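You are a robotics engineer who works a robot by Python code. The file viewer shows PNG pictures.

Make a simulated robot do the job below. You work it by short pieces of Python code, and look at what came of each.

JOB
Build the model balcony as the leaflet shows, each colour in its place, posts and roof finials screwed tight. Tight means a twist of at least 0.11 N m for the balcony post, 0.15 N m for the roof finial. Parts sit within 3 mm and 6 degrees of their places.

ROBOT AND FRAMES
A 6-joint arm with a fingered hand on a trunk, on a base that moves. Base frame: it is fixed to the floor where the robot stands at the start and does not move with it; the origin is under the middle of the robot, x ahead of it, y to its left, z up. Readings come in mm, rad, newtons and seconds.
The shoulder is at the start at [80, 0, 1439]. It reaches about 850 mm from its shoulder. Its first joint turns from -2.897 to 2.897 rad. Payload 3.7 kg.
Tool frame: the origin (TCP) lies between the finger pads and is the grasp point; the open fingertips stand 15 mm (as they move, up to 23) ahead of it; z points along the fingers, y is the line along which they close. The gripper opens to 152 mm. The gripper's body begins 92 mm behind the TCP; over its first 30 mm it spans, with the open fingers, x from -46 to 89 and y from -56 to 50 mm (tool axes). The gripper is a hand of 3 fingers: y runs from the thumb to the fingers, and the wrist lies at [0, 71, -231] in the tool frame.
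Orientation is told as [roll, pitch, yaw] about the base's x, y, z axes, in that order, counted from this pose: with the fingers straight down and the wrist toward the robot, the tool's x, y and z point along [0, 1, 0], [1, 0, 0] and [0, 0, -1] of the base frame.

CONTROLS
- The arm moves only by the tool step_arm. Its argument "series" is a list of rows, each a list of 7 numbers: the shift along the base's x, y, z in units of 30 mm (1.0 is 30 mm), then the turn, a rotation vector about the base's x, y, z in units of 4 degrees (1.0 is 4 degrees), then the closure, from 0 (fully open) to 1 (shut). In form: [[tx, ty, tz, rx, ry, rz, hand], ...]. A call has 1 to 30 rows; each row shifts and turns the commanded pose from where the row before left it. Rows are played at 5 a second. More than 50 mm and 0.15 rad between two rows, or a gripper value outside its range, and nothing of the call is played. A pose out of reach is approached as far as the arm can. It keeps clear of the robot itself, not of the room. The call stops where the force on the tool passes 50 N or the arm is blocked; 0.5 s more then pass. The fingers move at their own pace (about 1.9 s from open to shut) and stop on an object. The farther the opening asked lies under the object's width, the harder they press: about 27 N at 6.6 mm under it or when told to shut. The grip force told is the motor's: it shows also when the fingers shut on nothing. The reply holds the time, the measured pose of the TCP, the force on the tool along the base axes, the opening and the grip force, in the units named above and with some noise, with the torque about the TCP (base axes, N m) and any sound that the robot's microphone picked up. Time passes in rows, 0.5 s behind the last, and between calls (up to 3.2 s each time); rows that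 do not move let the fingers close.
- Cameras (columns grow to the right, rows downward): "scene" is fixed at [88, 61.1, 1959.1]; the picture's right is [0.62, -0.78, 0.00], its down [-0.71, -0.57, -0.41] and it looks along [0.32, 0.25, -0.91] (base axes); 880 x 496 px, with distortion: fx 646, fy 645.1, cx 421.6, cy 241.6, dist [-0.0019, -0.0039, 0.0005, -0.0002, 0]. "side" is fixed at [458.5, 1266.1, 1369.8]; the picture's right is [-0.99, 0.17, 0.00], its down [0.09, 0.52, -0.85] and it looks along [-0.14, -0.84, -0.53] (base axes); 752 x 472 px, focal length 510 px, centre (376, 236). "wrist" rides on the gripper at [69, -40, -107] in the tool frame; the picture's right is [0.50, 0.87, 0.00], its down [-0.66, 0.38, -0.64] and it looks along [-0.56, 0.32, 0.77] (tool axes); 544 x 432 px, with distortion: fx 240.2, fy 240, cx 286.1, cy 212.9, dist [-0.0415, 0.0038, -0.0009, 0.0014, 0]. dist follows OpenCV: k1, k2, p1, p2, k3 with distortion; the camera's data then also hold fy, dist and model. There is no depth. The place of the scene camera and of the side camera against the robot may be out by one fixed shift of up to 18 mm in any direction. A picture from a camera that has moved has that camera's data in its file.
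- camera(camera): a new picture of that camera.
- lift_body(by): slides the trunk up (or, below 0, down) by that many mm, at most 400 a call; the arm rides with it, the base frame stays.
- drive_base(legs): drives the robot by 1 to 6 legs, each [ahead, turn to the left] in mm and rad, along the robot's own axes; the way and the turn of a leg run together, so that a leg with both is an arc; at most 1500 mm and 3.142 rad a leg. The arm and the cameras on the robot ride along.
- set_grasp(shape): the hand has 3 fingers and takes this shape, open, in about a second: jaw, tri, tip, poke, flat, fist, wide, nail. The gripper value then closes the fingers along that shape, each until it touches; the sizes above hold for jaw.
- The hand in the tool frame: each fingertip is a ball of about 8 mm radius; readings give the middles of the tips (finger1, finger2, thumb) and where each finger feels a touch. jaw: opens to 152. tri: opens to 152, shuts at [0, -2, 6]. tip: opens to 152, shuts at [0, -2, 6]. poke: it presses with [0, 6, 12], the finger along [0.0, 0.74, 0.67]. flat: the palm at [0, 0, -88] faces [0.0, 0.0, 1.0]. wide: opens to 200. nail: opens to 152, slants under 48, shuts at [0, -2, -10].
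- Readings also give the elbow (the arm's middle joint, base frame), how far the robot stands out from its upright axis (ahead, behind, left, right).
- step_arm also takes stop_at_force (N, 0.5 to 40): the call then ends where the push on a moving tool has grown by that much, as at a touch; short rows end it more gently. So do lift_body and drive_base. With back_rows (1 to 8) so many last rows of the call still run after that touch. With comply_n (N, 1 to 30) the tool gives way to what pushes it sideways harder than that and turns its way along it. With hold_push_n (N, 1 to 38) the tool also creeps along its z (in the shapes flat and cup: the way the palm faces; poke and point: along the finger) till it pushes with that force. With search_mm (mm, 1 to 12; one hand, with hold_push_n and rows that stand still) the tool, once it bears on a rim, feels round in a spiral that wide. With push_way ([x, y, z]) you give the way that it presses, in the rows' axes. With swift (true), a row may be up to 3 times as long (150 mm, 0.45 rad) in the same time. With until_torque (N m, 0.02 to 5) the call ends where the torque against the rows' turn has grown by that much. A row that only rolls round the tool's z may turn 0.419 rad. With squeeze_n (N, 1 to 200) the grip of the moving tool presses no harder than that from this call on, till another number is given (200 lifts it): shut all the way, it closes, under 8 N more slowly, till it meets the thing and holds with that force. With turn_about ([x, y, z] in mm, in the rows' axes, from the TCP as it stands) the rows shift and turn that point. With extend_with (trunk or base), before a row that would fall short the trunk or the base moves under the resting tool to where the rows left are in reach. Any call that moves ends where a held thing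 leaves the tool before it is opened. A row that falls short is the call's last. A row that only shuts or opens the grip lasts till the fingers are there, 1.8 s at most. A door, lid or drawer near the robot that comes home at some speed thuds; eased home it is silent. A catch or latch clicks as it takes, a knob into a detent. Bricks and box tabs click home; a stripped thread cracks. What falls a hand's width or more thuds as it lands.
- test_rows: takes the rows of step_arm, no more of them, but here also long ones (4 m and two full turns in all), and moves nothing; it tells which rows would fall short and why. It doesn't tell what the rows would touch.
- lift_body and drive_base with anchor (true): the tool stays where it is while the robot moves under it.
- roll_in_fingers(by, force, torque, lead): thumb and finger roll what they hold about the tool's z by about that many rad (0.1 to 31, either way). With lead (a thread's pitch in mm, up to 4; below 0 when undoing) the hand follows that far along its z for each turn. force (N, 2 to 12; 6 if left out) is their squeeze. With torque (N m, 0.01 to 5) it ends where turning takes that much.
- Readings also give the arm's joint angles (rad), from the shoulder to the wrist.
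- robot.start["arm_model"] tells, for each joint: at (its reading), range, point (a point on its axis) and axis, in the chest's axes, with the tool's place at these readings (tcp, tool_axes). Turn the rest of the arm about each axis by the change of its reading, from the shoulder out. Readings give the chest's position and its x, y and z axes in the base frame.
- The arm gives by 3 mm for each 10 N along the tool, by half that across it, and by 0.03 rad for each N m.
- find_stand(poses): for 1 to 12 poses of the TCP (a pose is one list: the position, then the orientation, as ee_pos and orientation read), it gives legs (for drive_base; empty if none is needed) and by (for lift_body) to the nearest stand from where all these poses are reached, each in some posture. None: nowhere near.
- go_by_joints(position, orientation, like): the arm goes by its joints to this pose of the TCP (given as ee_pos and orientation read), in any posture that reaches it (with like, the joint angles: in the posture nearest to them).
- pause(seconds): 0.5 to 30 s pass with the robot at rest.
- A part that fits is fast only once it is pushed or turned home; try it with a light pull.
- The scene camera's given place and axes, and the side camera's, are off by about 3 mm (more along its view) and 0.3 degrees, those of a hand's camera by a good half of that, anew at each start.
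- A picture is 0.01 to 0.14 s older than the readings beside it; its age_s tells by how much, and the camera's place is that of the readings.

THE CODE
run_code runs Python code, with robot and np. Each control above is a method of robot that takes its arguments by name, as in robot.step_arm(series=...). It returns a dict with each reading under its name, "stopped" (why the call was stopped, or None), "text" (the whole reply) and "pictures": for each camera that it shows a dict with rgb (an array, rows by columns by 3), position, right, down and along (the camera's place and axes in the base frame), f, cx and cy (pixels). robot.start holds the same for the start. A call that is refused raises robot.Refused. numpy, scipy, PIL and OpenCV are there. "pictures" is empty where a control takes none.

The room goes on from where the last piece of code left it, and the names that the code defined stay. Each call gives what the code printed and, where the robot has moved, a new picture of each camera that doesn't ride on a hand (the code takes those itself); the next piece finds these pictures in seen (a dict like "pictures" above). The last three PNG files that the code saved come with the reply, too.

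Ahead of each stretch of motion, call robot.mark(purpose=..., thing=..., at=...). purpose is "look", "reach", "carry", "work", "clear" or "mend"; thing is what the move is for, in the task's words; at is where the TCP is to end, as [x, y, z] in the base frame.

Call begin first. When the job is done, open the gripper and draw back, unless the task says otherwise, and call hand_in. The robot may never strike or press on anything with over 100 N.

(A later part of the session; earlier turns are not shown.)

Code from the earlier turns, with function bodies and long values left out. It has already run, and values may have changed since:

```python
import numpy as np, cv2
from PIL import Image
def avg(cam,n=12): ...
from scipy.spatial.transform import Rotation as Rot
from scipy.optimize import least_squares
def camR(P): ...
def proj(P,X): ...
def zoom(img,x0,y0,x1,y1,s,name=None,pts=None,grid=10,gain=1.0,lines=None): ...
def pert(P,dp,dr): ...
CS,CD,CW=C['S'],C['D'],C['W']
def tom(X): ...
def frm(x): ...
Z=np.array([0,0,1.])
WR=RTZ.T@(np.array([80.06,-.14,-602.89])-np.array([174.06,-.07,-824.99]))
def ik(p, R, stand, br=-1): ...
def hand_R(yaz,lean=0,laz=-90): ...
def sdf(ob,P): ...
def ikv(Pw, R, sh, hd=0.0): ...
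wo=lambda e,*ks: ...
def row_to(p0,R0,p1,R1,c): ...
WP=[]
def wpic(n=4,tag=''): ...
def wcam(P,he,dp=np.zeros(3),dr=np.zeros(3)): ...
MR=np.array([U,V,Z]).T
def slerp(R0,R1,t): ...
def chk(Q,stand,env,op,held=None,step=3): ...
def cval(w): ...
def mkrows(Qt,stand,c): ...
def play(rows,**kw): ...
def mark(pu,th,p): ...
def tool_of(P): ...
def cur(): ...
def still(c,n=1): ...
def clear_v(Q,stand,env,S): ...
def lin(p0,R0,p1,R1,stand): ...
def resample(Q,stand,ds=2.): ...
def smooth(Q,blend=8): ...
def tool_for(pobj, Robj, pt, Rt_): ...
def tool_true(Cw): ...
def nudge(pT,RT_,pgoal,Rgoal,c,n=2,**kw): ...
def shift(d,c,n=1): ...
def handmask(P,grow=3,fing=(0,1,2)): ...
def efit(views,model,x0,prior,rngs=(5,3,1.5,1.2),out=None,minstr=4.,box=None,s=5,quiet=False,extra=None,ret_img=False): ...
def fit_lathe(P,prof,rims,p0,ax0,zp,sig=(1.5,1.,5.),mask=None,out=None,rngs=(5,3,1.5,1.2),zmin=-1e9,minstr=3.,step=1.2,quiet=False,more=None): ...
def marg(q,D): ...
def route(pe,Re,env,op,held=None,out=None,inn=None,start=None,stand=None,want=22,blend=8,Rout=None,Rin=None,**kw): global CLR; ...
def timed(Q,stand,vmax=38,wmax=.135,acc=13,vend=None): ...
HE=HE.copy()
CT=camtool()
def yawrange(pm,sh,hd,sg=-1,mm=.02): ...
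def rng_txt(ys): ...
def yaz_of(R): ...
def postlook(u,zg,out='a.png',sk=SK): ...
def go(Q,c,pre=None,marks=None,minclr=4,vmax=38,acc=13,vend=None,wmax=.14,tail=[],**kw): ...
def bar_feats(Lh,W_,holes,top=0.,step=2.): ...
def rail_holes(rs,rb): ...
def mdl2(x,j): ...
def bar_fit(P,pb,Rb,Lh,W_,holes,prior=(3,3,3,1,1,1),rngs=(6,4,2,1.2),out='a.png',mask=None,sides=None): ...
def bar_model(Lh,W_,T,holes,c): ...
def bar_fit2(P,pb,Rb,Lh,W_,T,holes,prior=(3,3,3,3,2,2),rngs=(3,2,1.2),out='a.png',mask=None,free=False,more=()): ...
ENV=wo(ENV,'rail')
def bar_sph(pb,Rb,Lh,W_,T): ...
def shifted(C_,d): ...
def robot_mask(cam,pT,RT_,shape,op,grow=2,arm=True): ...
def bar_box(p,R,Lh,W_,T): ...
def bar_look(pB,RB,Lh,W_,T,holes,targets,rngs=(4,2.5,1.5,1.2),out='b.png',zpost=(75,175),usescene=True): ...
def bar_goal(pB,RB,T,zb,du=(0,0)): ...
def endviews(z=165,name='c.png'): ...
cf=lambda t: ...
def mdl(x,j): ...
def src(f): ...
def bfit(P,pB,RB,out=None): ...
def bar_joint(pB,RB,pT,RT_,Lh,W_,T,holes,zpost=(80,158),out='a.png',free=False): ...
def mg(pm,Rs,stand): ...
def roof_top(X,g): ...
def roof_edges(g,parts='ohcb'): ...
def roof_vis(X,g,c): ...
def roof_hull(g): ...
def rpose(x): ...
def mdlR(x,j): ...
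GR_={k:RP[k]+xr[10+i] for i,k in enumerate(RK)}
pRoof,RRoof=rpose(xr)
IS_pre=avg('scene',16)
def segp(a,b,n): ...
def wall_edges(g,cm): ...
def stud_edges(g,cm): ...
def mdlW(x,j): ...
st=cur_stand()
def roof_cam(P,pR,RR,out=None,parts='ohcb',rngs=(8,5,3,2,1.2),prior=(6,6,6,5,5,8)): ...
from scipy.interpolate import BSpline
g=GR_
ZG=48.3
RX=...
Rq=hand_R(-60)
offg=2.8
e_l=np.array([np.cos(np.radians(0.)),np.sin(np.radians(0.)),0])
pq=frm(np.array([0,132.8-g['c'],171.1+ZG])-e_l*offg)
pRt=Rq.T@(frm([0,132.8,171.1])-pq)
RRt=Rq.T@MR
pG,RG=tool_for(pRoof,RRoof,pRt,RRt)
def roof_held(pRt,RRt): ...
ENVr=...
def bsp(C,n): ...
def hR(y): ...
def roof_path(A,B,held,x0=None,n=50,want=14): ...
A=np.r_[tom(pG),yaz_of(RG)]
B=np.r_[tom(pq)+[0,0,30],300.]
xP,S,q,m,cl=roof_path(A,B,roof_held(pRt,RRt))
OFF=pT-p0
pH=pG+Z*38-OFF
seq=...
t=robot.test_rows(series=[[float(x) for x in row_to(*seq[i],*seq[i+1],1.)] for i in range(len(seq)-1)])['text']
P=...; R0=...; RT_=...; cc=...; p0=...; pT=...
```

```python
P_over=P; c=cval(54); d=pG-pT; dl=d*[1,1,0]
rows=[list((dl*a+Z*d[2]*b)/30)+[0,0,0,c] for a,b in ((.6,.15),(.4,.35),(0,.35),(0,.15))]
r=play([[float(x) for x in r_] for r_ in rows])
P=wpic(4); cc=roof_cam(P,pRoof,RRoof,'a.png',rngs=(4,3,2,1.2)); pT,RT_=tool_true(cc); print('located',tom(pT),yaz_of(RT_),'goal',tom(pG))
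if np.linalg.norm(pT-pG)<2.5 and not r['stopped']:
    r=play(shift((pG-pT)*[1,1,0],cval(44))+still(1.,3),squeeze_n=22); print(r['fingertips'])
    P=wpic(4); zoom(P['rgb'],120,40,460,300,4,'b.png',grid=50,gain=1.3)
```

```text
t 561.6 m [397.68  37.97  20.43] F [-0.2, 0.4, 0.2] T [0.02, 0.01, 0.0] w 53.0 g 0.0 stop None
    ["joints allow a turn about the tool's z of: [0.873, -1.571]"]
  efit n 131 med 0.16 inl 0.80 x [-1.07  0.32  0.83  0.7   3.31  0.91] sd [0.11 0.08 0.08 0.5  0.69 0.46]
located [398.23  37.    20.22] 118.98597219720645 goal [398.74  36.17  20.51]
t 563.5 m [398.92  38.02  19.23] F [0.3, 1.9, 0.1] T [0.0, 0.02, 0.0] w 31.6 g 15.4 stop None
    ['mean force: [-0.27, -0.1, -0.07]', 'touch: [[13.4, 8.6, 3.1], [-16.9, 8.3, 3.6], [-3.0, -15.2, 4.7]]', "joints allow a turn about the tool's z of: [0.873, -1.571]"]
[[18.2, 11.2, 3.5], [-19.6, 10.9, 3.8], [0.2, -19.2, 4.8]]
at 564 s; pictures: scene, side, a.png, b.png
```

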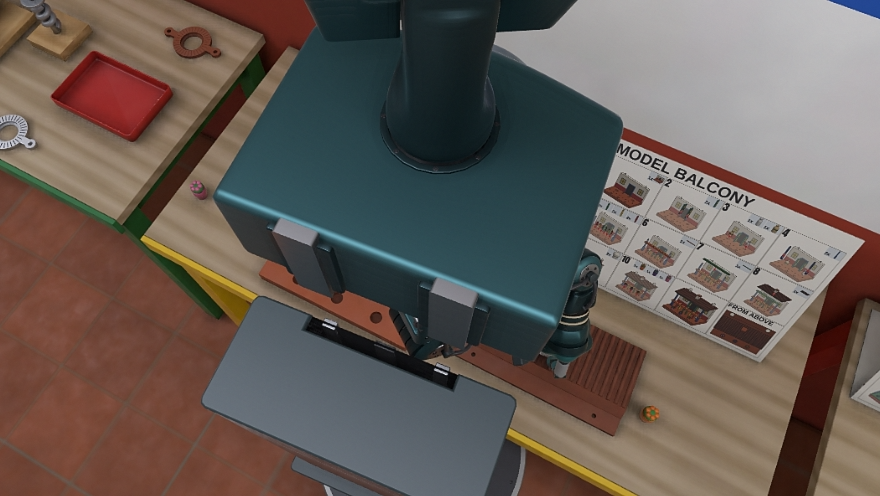

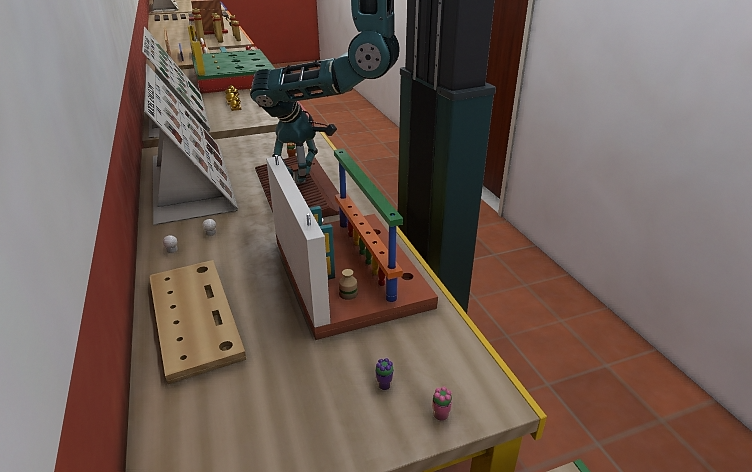

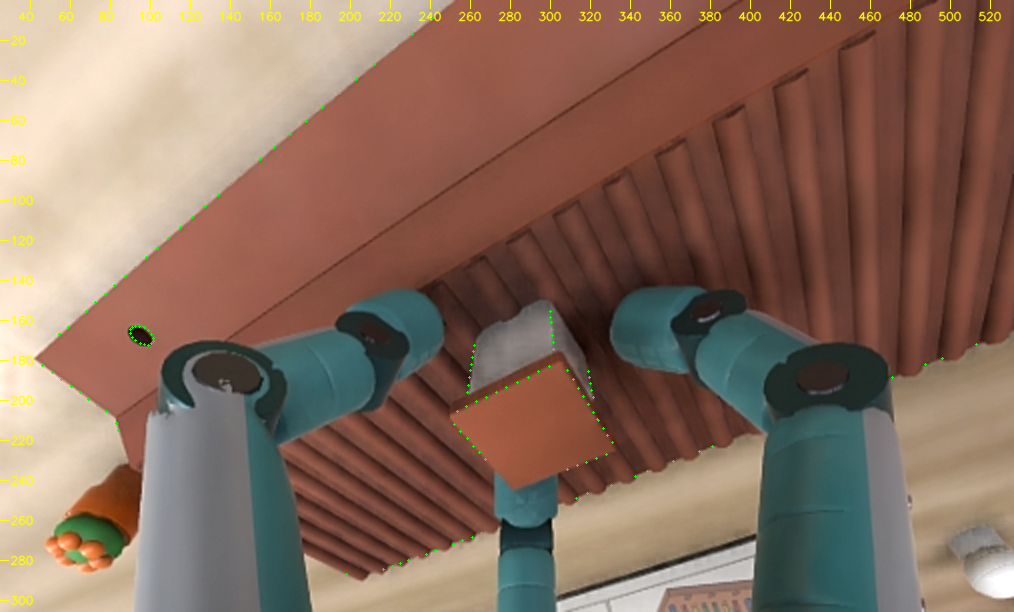

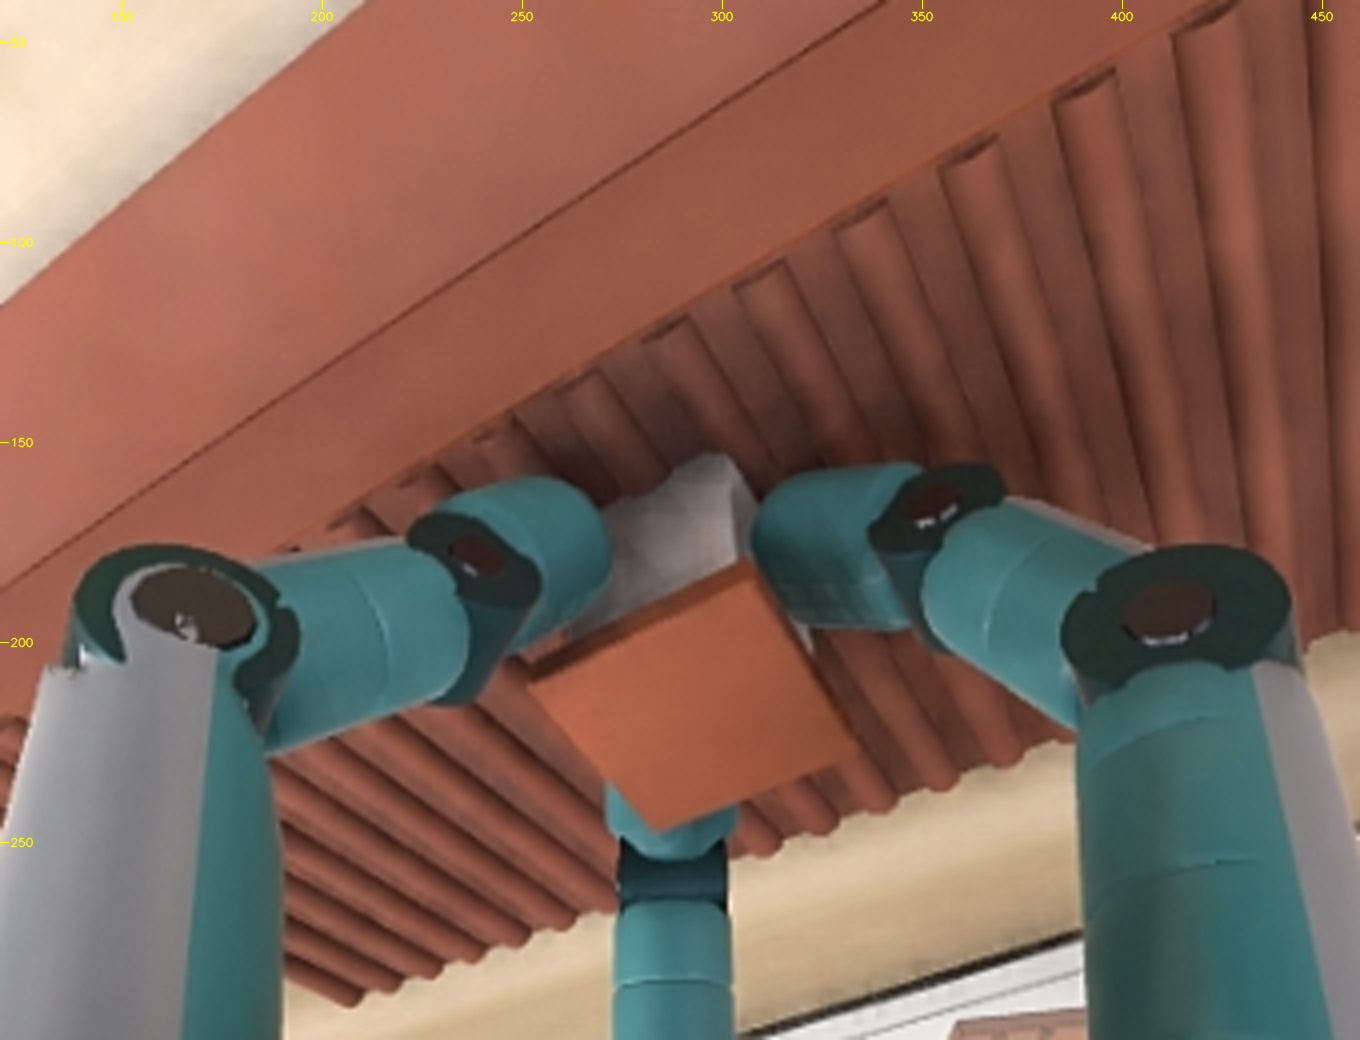

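```python
def roof_inhand(P,pr,Rr,out=None,rngs=(5,3,2,1.2),prior=(2,2,2,2,2,2)):
    X,T_,tag=roof_edges(GR_); v=roof_vis(X,GR_,Rr.T@(CT['position']-pr)); X,T_=X[v],T_[v]; cch=np.array([0,-GR_['c'],45.])
    def pose(x): R=Rr@Rot.from_rotvec(np.radians(x[3:])).as_matrix(); return pr+Rr@(cch+x[:3])-R@cch,R
    def mdl(x,j): p,R=pose(x); return p+X@R.T,T_@R.T,CT
    x=efit([(P['f32'],handmask(P,3))],mdl,np.zeros(6),prior,rngs,out,3.); return pose(x)
def say(P,pr,Rr):
    p0,R0=tool_of(P); print('    chimney in tool',pr+Rr@np.array([0,-GR_['c'],45.]),'roof origin',tom(p0+R0@pr),'tilt(u,v) deg',np.degrees(np.cross(Z,MR.T@R0@Rr[:,2]))[:2],'yaw %.2f'%np.degrees(np.arctan2(*(MR.T@R0@Rr[:,0])[1::-1])))
P_g=P; pr,Rr=roof_inhand(P,RT_.T@(pRoof-pT),RT_.T@RRoof); say(P,pr,Rr); pr_g,Rr_g=pr,Rr
mark('carry','roof',pq)
r=play([[0,0,float(x/30),0,0,0,1.] for x in (2,4,6,4)]+still(1.,2)); print(r['fingertips'])
P=wpic(4); pr,Rr=roof_inhand(P,pr,Rr,'a.png'); say(P,pr,Rr)
```

```text
efit n 113 med 0.17 inl 0.81 x [-0.   -2.26  0.54 -0.05 -0.    0.18] sd [0.05 0.04 0.07 0.04 0.03 0.03]
    chimney in tool [1.26 2.37 2.47] roof origin [397.12 -29.36 -29.34] tilt(u,v) deg [ 0.19 -0.12] yaw 179.33
t 565.2 m [399.25  37.65  36.93] F [-0.1, -0.4, -2.7] T [0.0, -0.01, 0.02] w 31.5 g 21.5 stop None
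    ['mean force: [0.17, 0.28, -3.12]', 'touch: [[13.4, 7.9, 4.2], [-16.4, 7.0, 3.9], [-3.3, -14.7, 5.8]]', "joints allow a turn about the tool's z of: [0.698, -1.571]"]
[[18.0, 9.7, 4.4], [-19.6, 10.9, 3.8], [0.2, -19.2, 4.8]]
  efit n 114 med 0.18 inl 0.82 x [-0.35  0.03  0.02 -0.35 -0.09  0.24] sd [0.05 0.04 0.07 0.04 0.03 0.03]
    chimney in tool [0.98 2.17 2.45] roof origin [396.65 -27.65 -12.07] tilt(u,v) deg [ 0.57 -0.11] yaw 179.60
at 565 s; pictures: scene, side, a.png
```

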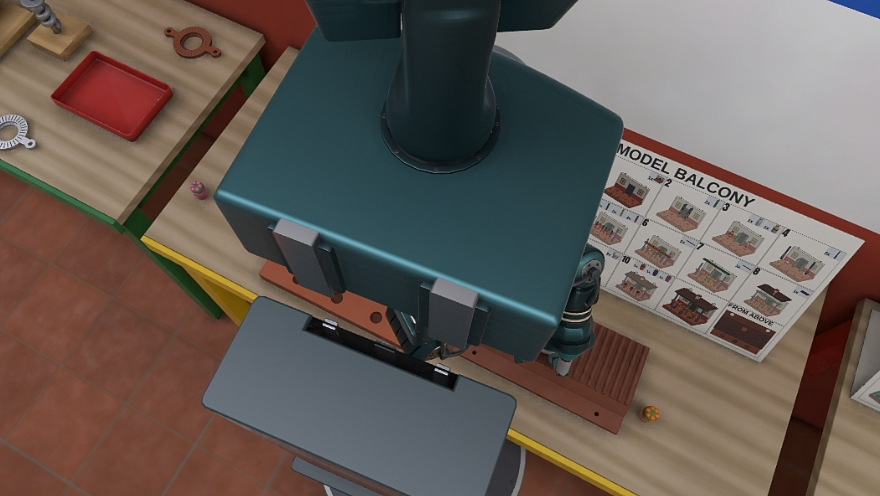

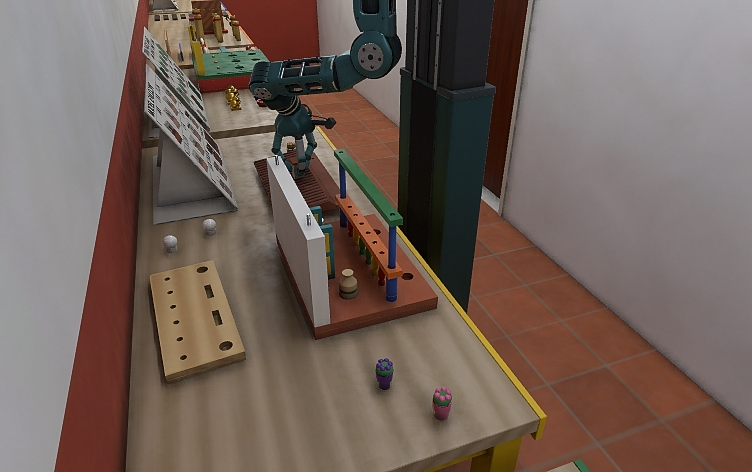

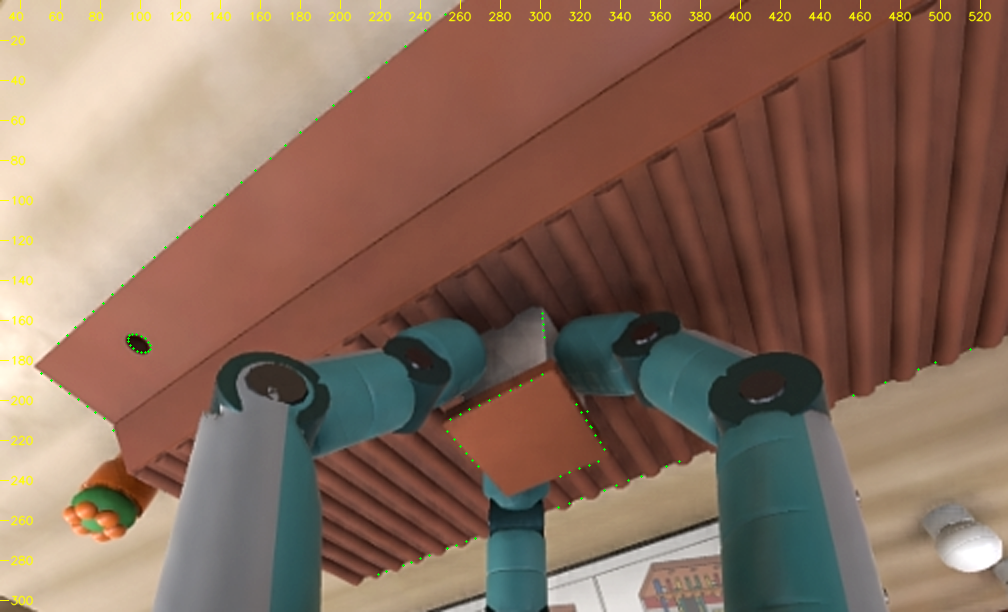

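```python
OFF=MR@np.array([0,-1.,0]); p0,R0=cur()
pq,Rq=tool_for(frm([0,132.8,171.1]),MR,pr,Rr); print(tom(pq),yaz_of(Rq))
A=np.r_[tom(p0+OFF),yaz_of(R0)]; B=np.r_[tom(pq)+[0,0,30],yaz_of(Rq)%360]
x0=xP.copy(); x0[0]=20
held=roof_held(pr,Rr); xP2,S,q,m,cl=roof_path(A,B,held,x0)
n=len(S); dR0=R0@hand_R(A[3]).T; dR1=Rq@hand_R(B[3]).T
Q=np.array([ik(frm(S[i,:3])-OFF,slerp(dR0,dR1,i/(n-1))@hand_R(S[i,3]),st)[0] for i in range(n)])
CLR=chk(Q,st,ENVr,32,held,step=4)
r=go(Q,1.,vmax=32,acc=8,wmax=.135,minclr=8)
P=wpic(6,'roof hover'); pr,Rr=roof_inhand(P,pr,Rr,'a.png'); say(P,pr,Rr); zoom(P['rgb'],0,0,544,432,2,'b.png',grid=50,gain=1.2)
I=avg('side',12); zoom(I['rgb'],240,100,430,260,7,'c.png',grid=20,gain=1.3)
```

```text
[ -1.91  66.33 218.56] -60.68855655747689
  min margin 0.11 clear 13.2 length 558
  clear: [(11.2, 'wsL', 'held', 1.0), (11.2, 'wsR', 'held', 1.0), (13.8, 'leaf3', 'held', 0.32), (14.0, 'Beam', 'held', 0.47), (14.5, 'leaf4', 'held', 0.38), (20.1, 'wall', 'held', 0.55)]
  q min [-1.06 -0.28  1.59 -0.72 -1.86 -2.66] max [ 0.72 -0.13  2.46 -0.4  -1.65 -1.13] margin 0.11
28 rows: every row is in reach
t 571.5 m [ -1.69  64.48 249.73] F [0.0, -0.5, -3.1] T [0.01, -0.01, 0.0] w 31.4 g 22.3 stop None
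    ['touch: [[12.2, 7.8, 4.1], [-16.4, 6.1, 4.2], [-2.6, -15.5, 4.9]]', "joints allow a turn about the tool's z of: [0.698, -0.349]"]
  efit n 112 med 0.29 inl 0.80 x [-0.96 -0.13  0.09 -0.14  0.43 -0.58] sd [0.05 0.05 0.08 0.05 0.04 0.03]
    chimney in tool [0.08 1.81 2.36] roof origin [ -1.54 129.67 201.76] tilt(u,v) deg [-0.12  0.43] yaw -0.45
at 571 s; pictures: scene, side, a.png, b.png, c.png
```

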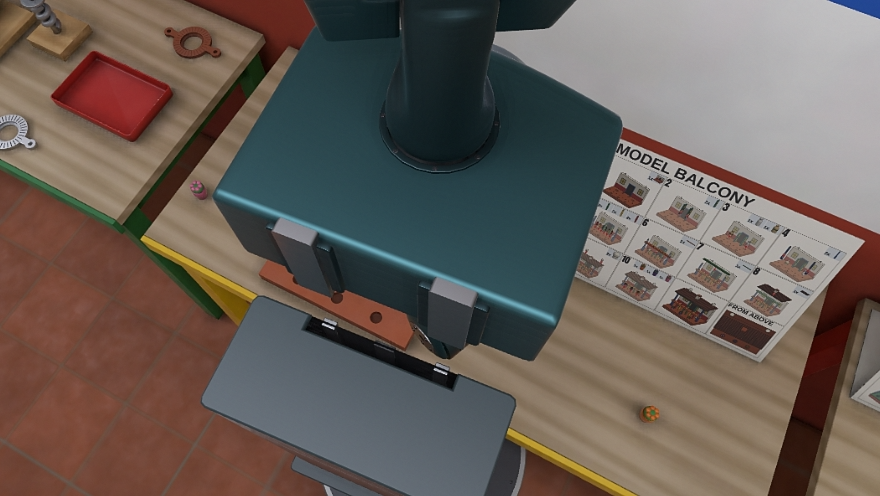

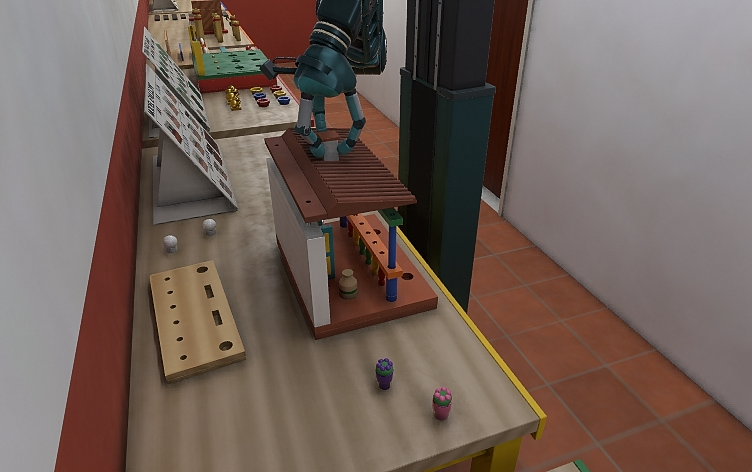

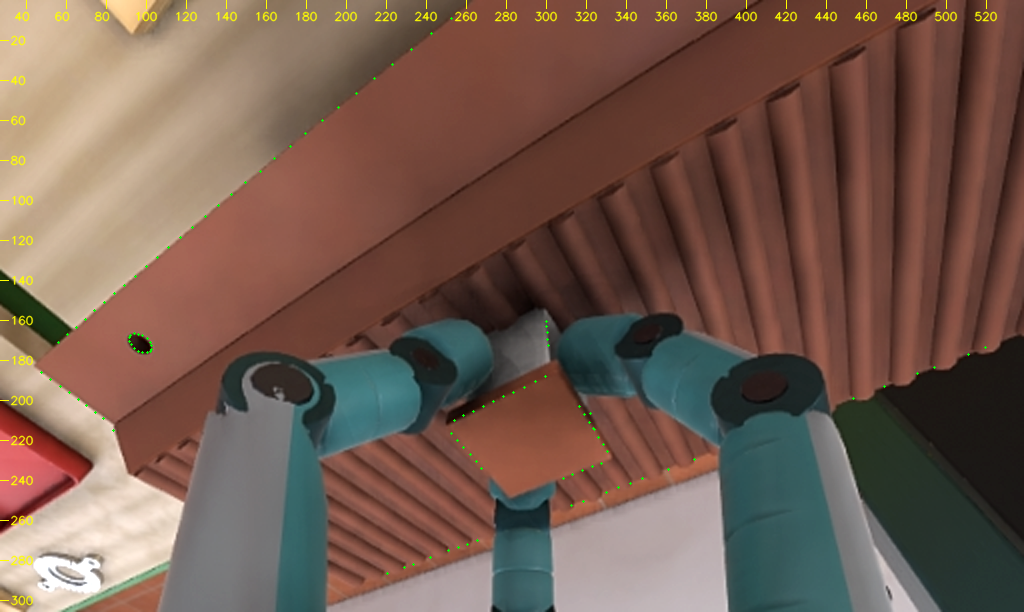

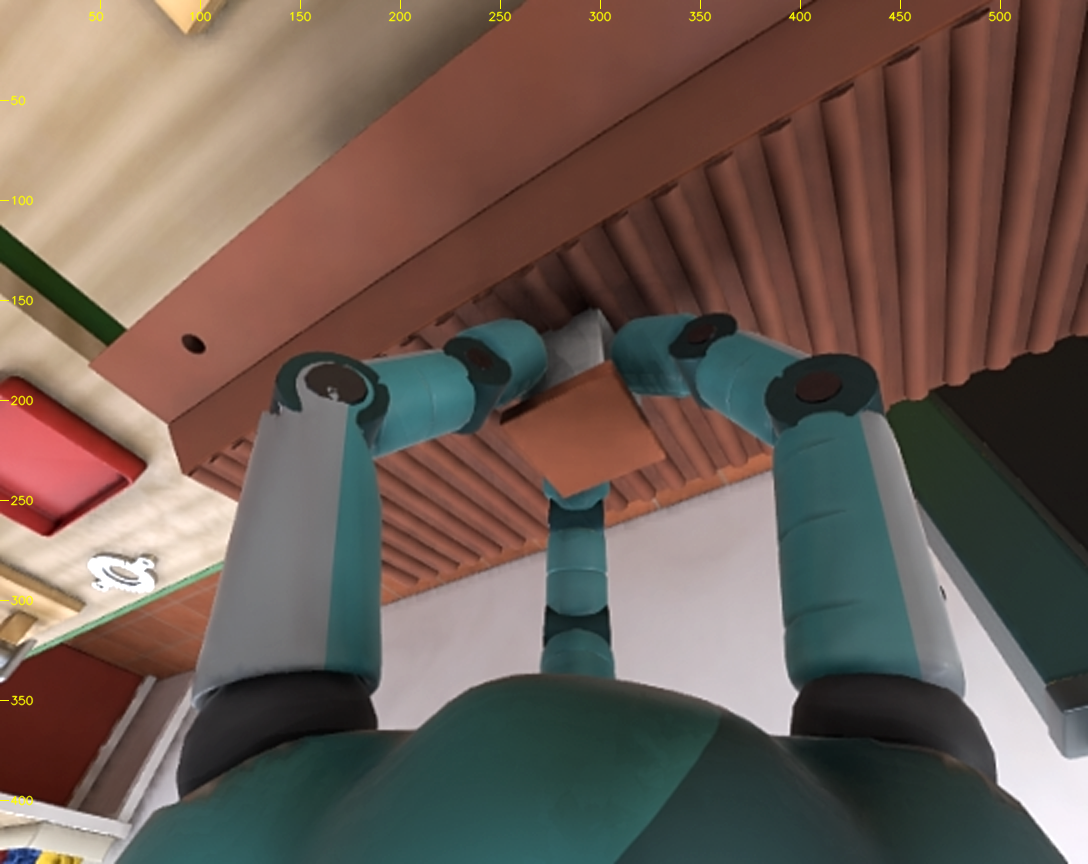

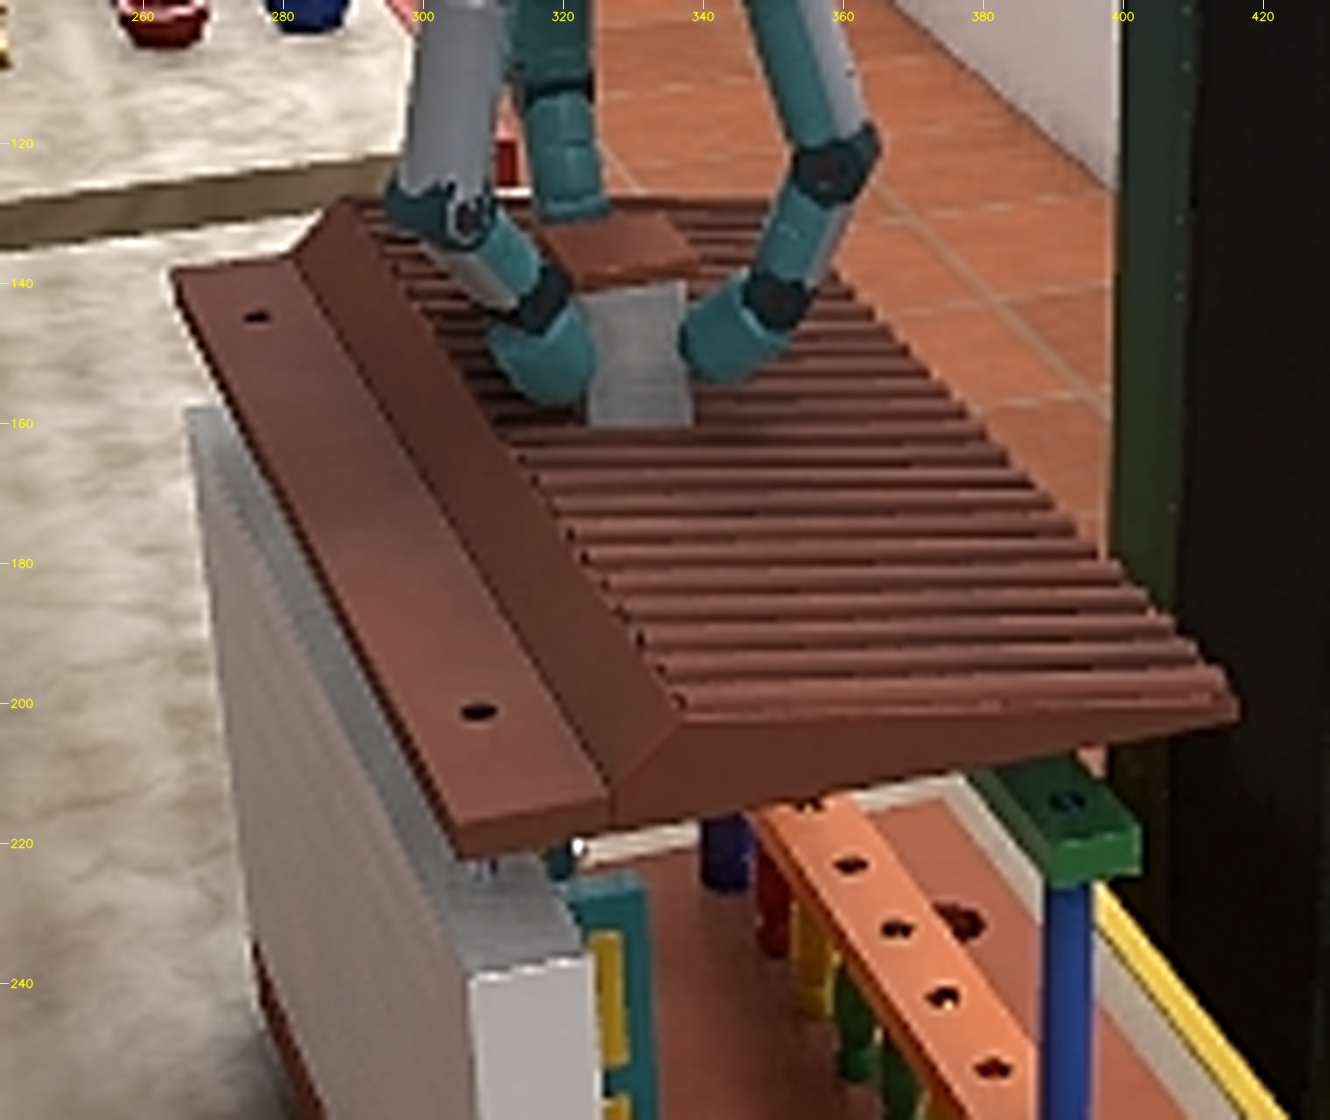

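```python
def roof_edges2(g,eave=True,crease=True):
    X,T_,tag=roof_edges(g); k=np.ones(len(X),bool) if eave else tag!='e'
    X,T_=X[k],T_[k]; S=[(X,T_)]
    if crease: S.append(segp((-g['Lh'],-g['s'],g['t']),(g['Lh'],-g['s'],g['t']),40))
    return np.vstack([s[0] for s in S]),np.vstack([s[1] for s in S])
def roof_side(pR,RR,I,pT,RT_,prior=(3,3,3,1,1,1),out='a.png',g=None,rngs=(4,2.5,1.5,1.2)):
    g=g or GR_; X,T_=roof_edges2(g); v=roof_vis(X,g,RR.T@(CD['position']-pR)); v&=~((X[:,1]<-g['r']-1)&(X[:,2]>1))&~((X[:,1]<-g['e']+.1)); X,T_=X[v],T_[v]
    m=robot_mask(CD,pT,RT_,I['rgb'].shape[:2],31,grow=1,arm=False)
    def pose(x): return pR+MR@x[:3],MR@Rot.from_rotvec(np.radians(x[3:])).as_matrix()@MR.T@RR
    def mdl(x,j): p,R=pose(x); return p+X@R.T,T_@R.T,CD
    x=efit([(I['f32'],m)],mdl,np.zeros(6),prior,rngs,out,2.5); p,R=pose(x)
    print('    side: holes',[tom(p+R@np.array([u,0,0])) for u in(-119.2,119.2)],'rot',np.degrees(Rot.from_matrix(MR.T@R).as_rotvec())); return p,R
p0,R0=tool_of(P); pR,RR=p0+R0@pr,R0@Rr
print('arm: holes',[tom(pR+RR@np.array([u,0,0])) for u in(-119.2,119.2)])
pS,RS=roof_side(pR,RR,I,p0,R0)
def blob(I,uv,rad=5):
    x0,y0=np.round(uv).astype(int); a=I['f32'][y0-rad:y0+rad+1,x0-rad:x0+rad+1].astype(float).sum(2); bg=np.median(a); w=np.clip(bg*.93-a,0,None); yy,xx=np.mgrid[-rad:rad+1,-rad:rad+1]; w*=(xx**2+(yy*1.3)**2<rad**2)
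    return np.array([x0+(w*xx).sum()/w.sum(),y0+(w*yy).sum()/w.sum()])
def side_holes(I,pS,RS):
    o=[]
    for u in(-119.2,119.2):
        h=pS+RS@np.array([u,0,GR_['t']]); uv=blob(I,blob(I,proj(CD,h)[0])); s_=least_squares(lambda x:proj(CD,frm([u,x[0],x[1]]))[0]-uv,tom(h)[1:]); o.append(s_.x-[0,GR_['t']]); 
    print('    if u were right: hole v,z(bottom)',o); return o
side_holes(I,pS,RS)
```

```text
arm: holes [array([-120.74,  130.6 ,  202.65]), array([117.65, 128.73, 200.86])]
  efit n 209 med 0.07 inl 0.99 x [-0.71  1.21  1.49  0.24 -0.05  0.  ] sd [1.64 0.31 0.79 0.09 0.07 0.04]
    side: holes [array([-121.45,  131.79,  204.04]), array([116.94, 129.96, 202.46])] rot [ 0.12  0.38 -0.44]
    if u were right: hole v,z(bottom) [array([131.2 , 202.65]), array([129.97, 201.86])]
at 571 s; pictures: a.png
```

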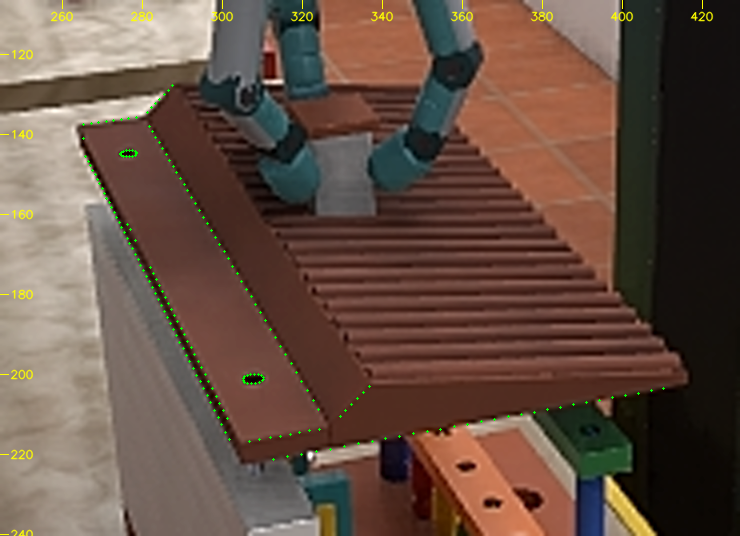

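```python
def roof_state(I,pS,RS,du):
    o=[]
    for u in(-119.2,119.2):
        h=pS+RS@np.array([u,0,GR_['t']]); uv=blob(I,blob(I,proj(CD,h)[0])); s_=least_squares(lambda x:proj(CD,frm([u+du,x[0],x[1]]))[0]-uv,tom(h)[1:]); o.append([u+du,s_.x[0],s_.x[1]-GR_['t']])
    o=np.array(o); ex=(o[1]-o[0])/np.linalg.norm(o[1]-o[0]); ey=MR.T@RS[:,1]; ey-=ex*(ex@ey); ey/=np.linalg.norm(ey); print('    holes at',o[0],o[1])
    return frm(o.mean(0)),MR@np.c_[ex,ey,np.cross(ex,ey)]
def move_obj(pO,RO,pg,Rg,c,n=2,**kw):
    p0,R0=cur(); dR=Rg@RO.T; return nudge(p0,R0,pg+dR@(p0-pO),dR@R0,c,n,**kw)
pO,RO=roof_state(I,pS,RS,-1.3)
r=move_obj(pO,RO,frm([0,132.8,193.]),MR,1.)
def roof_look():
    global P,pr,Rr,I,pS,RS
    P=wpic(6); pr,Rr=roof_inhand(P,pr,Rr); p0,R0=tool_of(P); pR,RR=p0+R0@pr,R0@Rr
    print('    arm: holes',[tom(pR+RR@np.array([u,0,0])) for u in(-119.2,119.2)])
    I=avg('side',12); pS,RS=roof_side(pR+Z*1.2,RR,I,p0,R0); side_holes(I,pS,RS)
roof_look()
```

```text
holes at [-120.5   131.49  203.36] [117.9  130.18 202.39]
t 572.4 m [ -0.49  66.38 239.93] F [-0.6, -0.9, -3.2] T [0.02, 0.01, -0.02] w 31.3 g 21.6 stop None
    ['touch: [[12.0, 6.8, 4.7], [-17.2, 7.6, 4.5], [-2.1, -16.1, 5.3]]', "joints allow a turn about the tool's z of: [0.698, -0.349]"]
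  efit n 116 med 0.28 inl 0.78 x [-0.   -0.06 -0.02 -0.06 -0.12 -0.03] sd [0.05 0.05 0.07 0.04 0.04 0.03]
    arm: holes [array([-119.93,  132.81,  190.82]), array([118.47, 132.89, 191.63])]
  efit n 218 med 0.07 inl 1.00 x [-0.48  0.48  1.21  0.26 -0.06  0.06] sd [1.62 0.3  0.8  0.1  0.07 0.04]
    side: holes [array([-120.41,  133.17,  193.11]), array([117.99, 133.49, 194.16])] rot [ 0.28 -0.25  0.08]
    if u were right: hole v,z(bottom) [array([132.77, 192.34]), array([133.49, 194.04])]
at 572 s; pictures: scene, side, a.png
```

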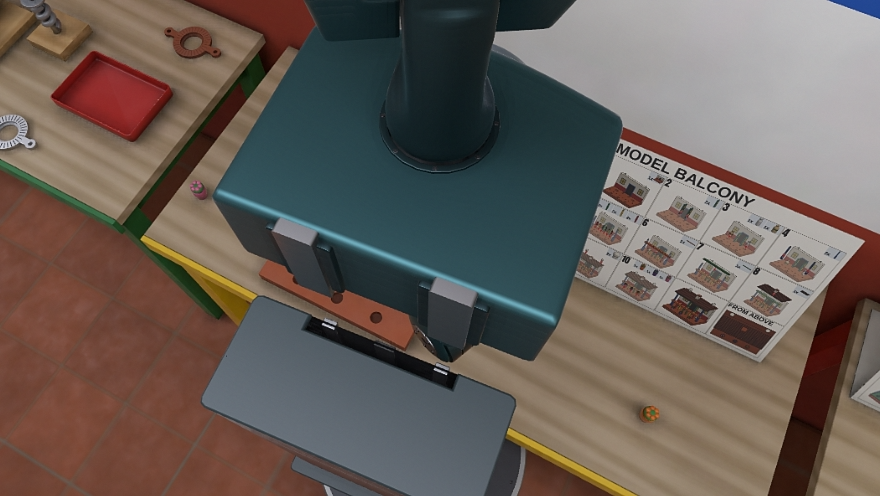

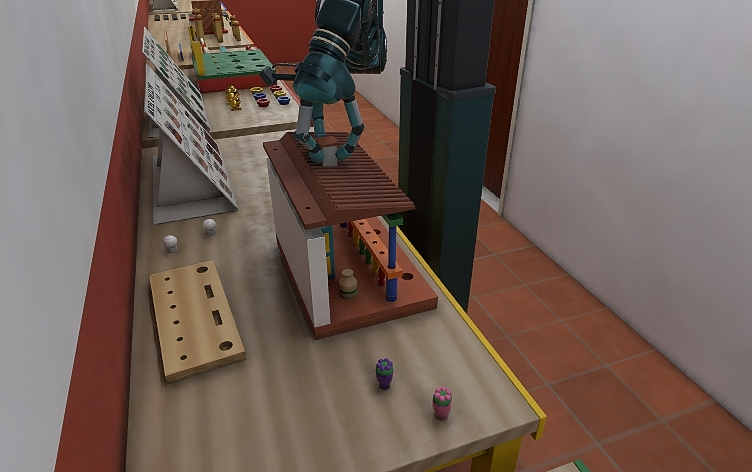

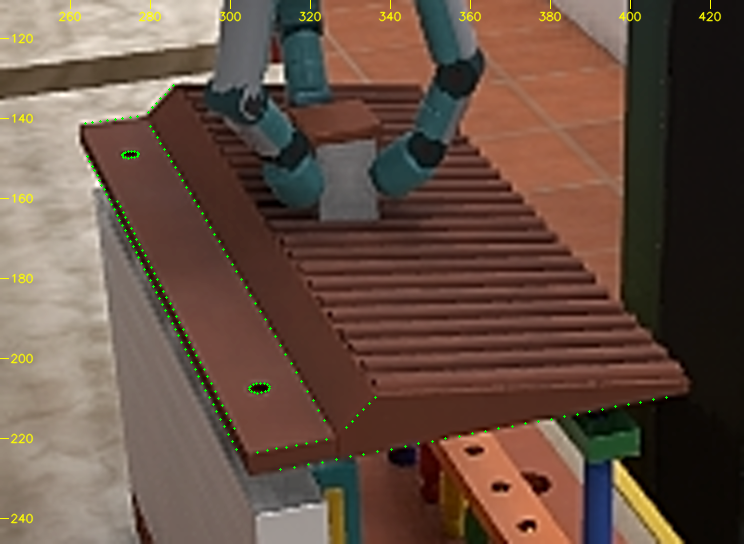

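```python
rows=shift(MR@np.array([0,-.3,-1.3]),1.)+shift([0,0,-4.5],1.,3)+shift([0,0,-12],1.,4)+shift([0,0,-7.5],1.,5)
r=play(rows,stop_at_force=2.5)
roof_look()
```

```text
t 575.2 m [ -1.17  67.03 221.53] F [0.5, -0.3, -1.8] T [-0.01, -0.01, 0.04] w 31.2 g 22.0 stop stopped in row 11: the force on the tool changed by as much as was asked; the commanded pose now lies on the row's line, as far along as the tool got
    ['touch: [[12.4, 6.6, 3.3], [-17.5, 7.5, 3.2], [-2.1, -14.7, 5.3]]', "joints allow a turn about the tool's z of: [0.873, -0.349]", "stopped in row 11: the force on the tool changed by as much as was asked; the commanded pose now lies on the row's line, as far along as the tool got"]
  efit n 115 med 0.19 inl 0.80 x [-0.44 -0.08 -0.22 -0.03  0.28  0.08] sd [0.05 0.04 0.07 0.04 0.03 0.03]
    arm: holes [array([-119.55,  131.57,  170.99]), array([118.84, 132.78, 170.71])]
  efit n 197 med 0.07 inl 0.98 x [-0.83  1.23  1.32  0.25  0.12 -0.06] sd [1.66 0.31 0.87 0.1  0.07 0.04]
    side: holes [array([-120.39,  132.93,  173.77]), array([118.01, 133.88, 172.98])] rot [0.15 0.19 0.23]
    if u were right: hole v,z(bottom) [array([131.77, 172.83]), array([134.44, 175.36])]
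at 575 s; pictures: scene, side, a.png
```

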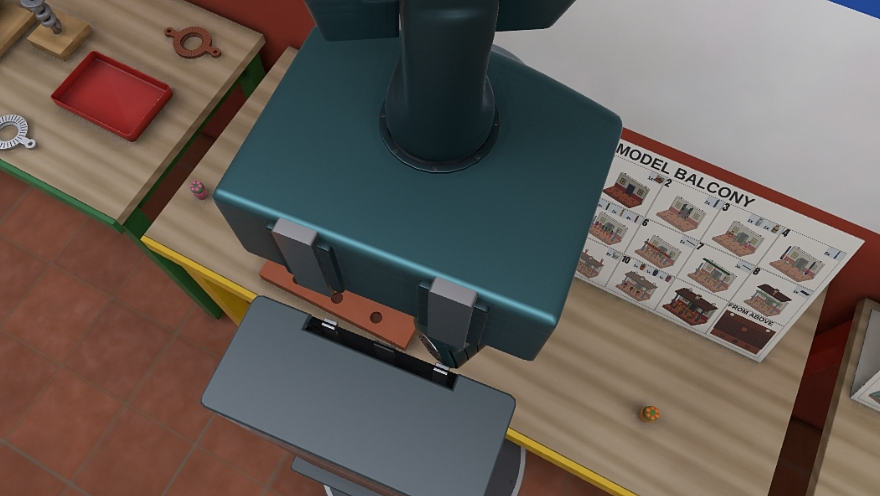

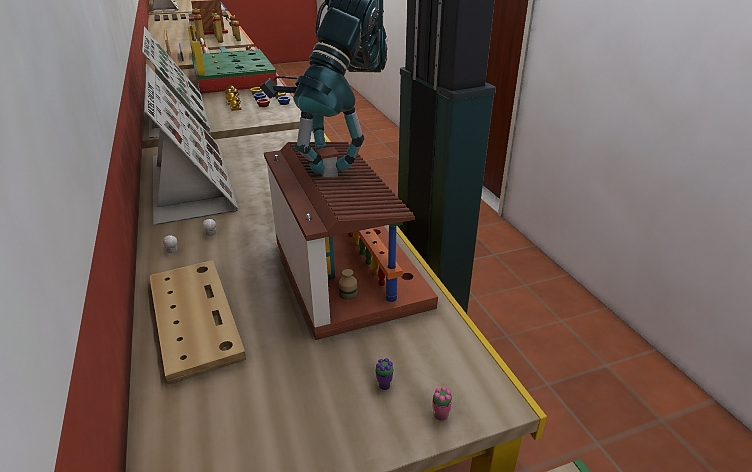

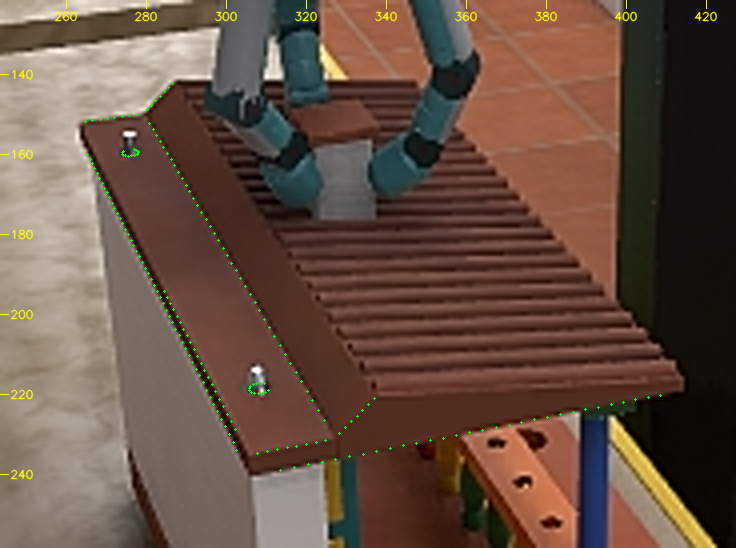

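```python
ENV.pop('roof'); ENV.pop('chim')
ENV['Roof']=('b',(0,61.7,175.8),(165,87.3,4.8),0); ENV['Roof2']=('b',(0,87,187),(165,24,10.5),0); ENV['Roof3']=('b',(0,35,183),(165,32,8),0); ENV['Chim']=('b',(0,64.9,212),(15.8,15.8,22.5),0)
ID_now=avg('side',12)
ims=[zoom(P_over['rgb'],470,225,544,305,7,None,grid=20),zoom(ID_now['rgb'],155,205,225,261,10,None,grid=20),zoom(IS_pre['rgb'],505,160,550,230,8,None,grid=20)]
Image.fromarray(np.hstack(ims)).save('a.png')
# other wrist pictures with a finial in view
cands=[]
for i,p in enumerate(WP):
    cam=wcam(p,HE)
    for f in([213.9,358.8,-7],[255.2,275.2,-7]):
        X=frm(f); d=(X-cam['position'])@cam['along']; uv=proj(cam,X)[0]
        if d>60 and 20<uv[0]<524 and 20<uv[1]<330 and np.hypot(*(camR(cam)@(X-cam['position']))[:2])<1.5*d:
            cands.append((round(np.linalg.norm(X-cam['position'])),i,uv.round(),round(float((cam['position']-X)[2]/np.linalg.norm(X-cam['position'])),2)))
cands.sort(key=lambda c:c[0]); ims=[]; used=[]
for d,i,uv,el in cands:
    if handmask(WP[i])[int(uv[1]),int(uv[0])] or any(abs(i-j)<3 for j in used): continue
    used.append(i); x0,y0=int(np.clip(uv[0]-30,0,484)),int(np.clip(uv[1]-30,0,372)); ims.append(zoom(WP[i]['rgb'],x0,y0,x0+60,y0+60,7,None,grid=20)); print(d,i,uv,el)
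    if len(ims)==8: break
while len(ims)<8: ims.append(ims[0]*0)
Image.fromarray(np.vstack([np.hstack(ims[:4]),np.hstack(ims[4:])])).save('b.png')
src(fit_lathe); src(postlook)
```

```text
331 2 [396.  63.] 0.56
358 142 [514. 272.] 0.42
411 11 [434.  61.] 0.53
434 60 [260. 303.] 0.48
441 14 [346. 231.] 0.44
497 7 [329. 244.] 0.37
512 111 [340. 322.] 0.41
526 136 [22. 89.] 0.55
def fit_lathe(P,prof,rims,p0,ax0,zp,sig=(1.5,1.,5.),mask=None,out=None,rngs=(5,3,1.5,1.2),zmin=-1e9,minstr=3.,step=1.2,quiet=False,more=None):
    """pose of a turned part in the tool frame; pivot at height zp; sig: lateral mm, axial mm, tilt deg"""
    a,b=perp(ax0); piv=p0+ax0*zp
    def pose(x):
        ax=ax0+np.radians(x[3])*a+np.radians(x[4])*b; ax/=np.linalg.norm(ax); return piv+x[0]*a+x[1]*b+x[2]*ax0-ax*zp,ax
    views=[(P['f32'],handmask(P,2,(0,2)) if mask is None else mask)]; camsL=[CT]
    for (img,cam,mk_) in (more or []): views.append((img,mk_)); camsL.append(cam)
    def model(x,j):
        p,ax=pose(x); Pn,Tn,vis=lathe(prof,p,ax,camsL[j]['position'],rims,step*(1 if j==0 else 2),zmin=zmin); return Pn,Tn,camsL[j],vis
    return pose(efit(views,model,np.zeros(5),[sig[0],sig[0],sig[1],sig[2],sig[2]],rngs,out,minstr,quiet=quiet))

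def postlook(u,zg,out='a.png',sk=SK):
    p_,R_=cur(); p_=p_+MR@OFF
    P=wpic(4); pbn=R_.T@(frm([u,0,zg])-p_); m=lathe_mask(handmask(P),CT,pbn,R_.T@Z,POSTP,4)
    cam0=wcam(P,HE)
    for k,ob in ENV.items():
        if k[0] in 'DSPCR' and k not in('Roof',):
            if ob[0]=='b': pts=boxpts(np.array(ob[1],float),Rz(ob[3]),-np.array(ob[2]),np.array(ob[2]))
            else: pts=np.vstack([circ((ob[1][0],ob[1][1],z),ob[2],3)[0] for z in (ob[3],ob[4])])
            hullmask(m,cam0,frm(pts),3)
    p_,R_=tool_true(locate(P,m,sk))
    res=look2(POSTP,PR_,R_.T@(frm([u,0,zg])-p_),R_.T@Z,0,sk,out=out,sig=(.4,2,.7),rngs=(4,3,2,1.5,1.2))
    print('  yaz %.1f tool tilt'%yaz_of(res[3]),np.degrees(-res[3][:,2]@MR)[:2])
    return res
at 575 s; pictures: a.png, b.png
```

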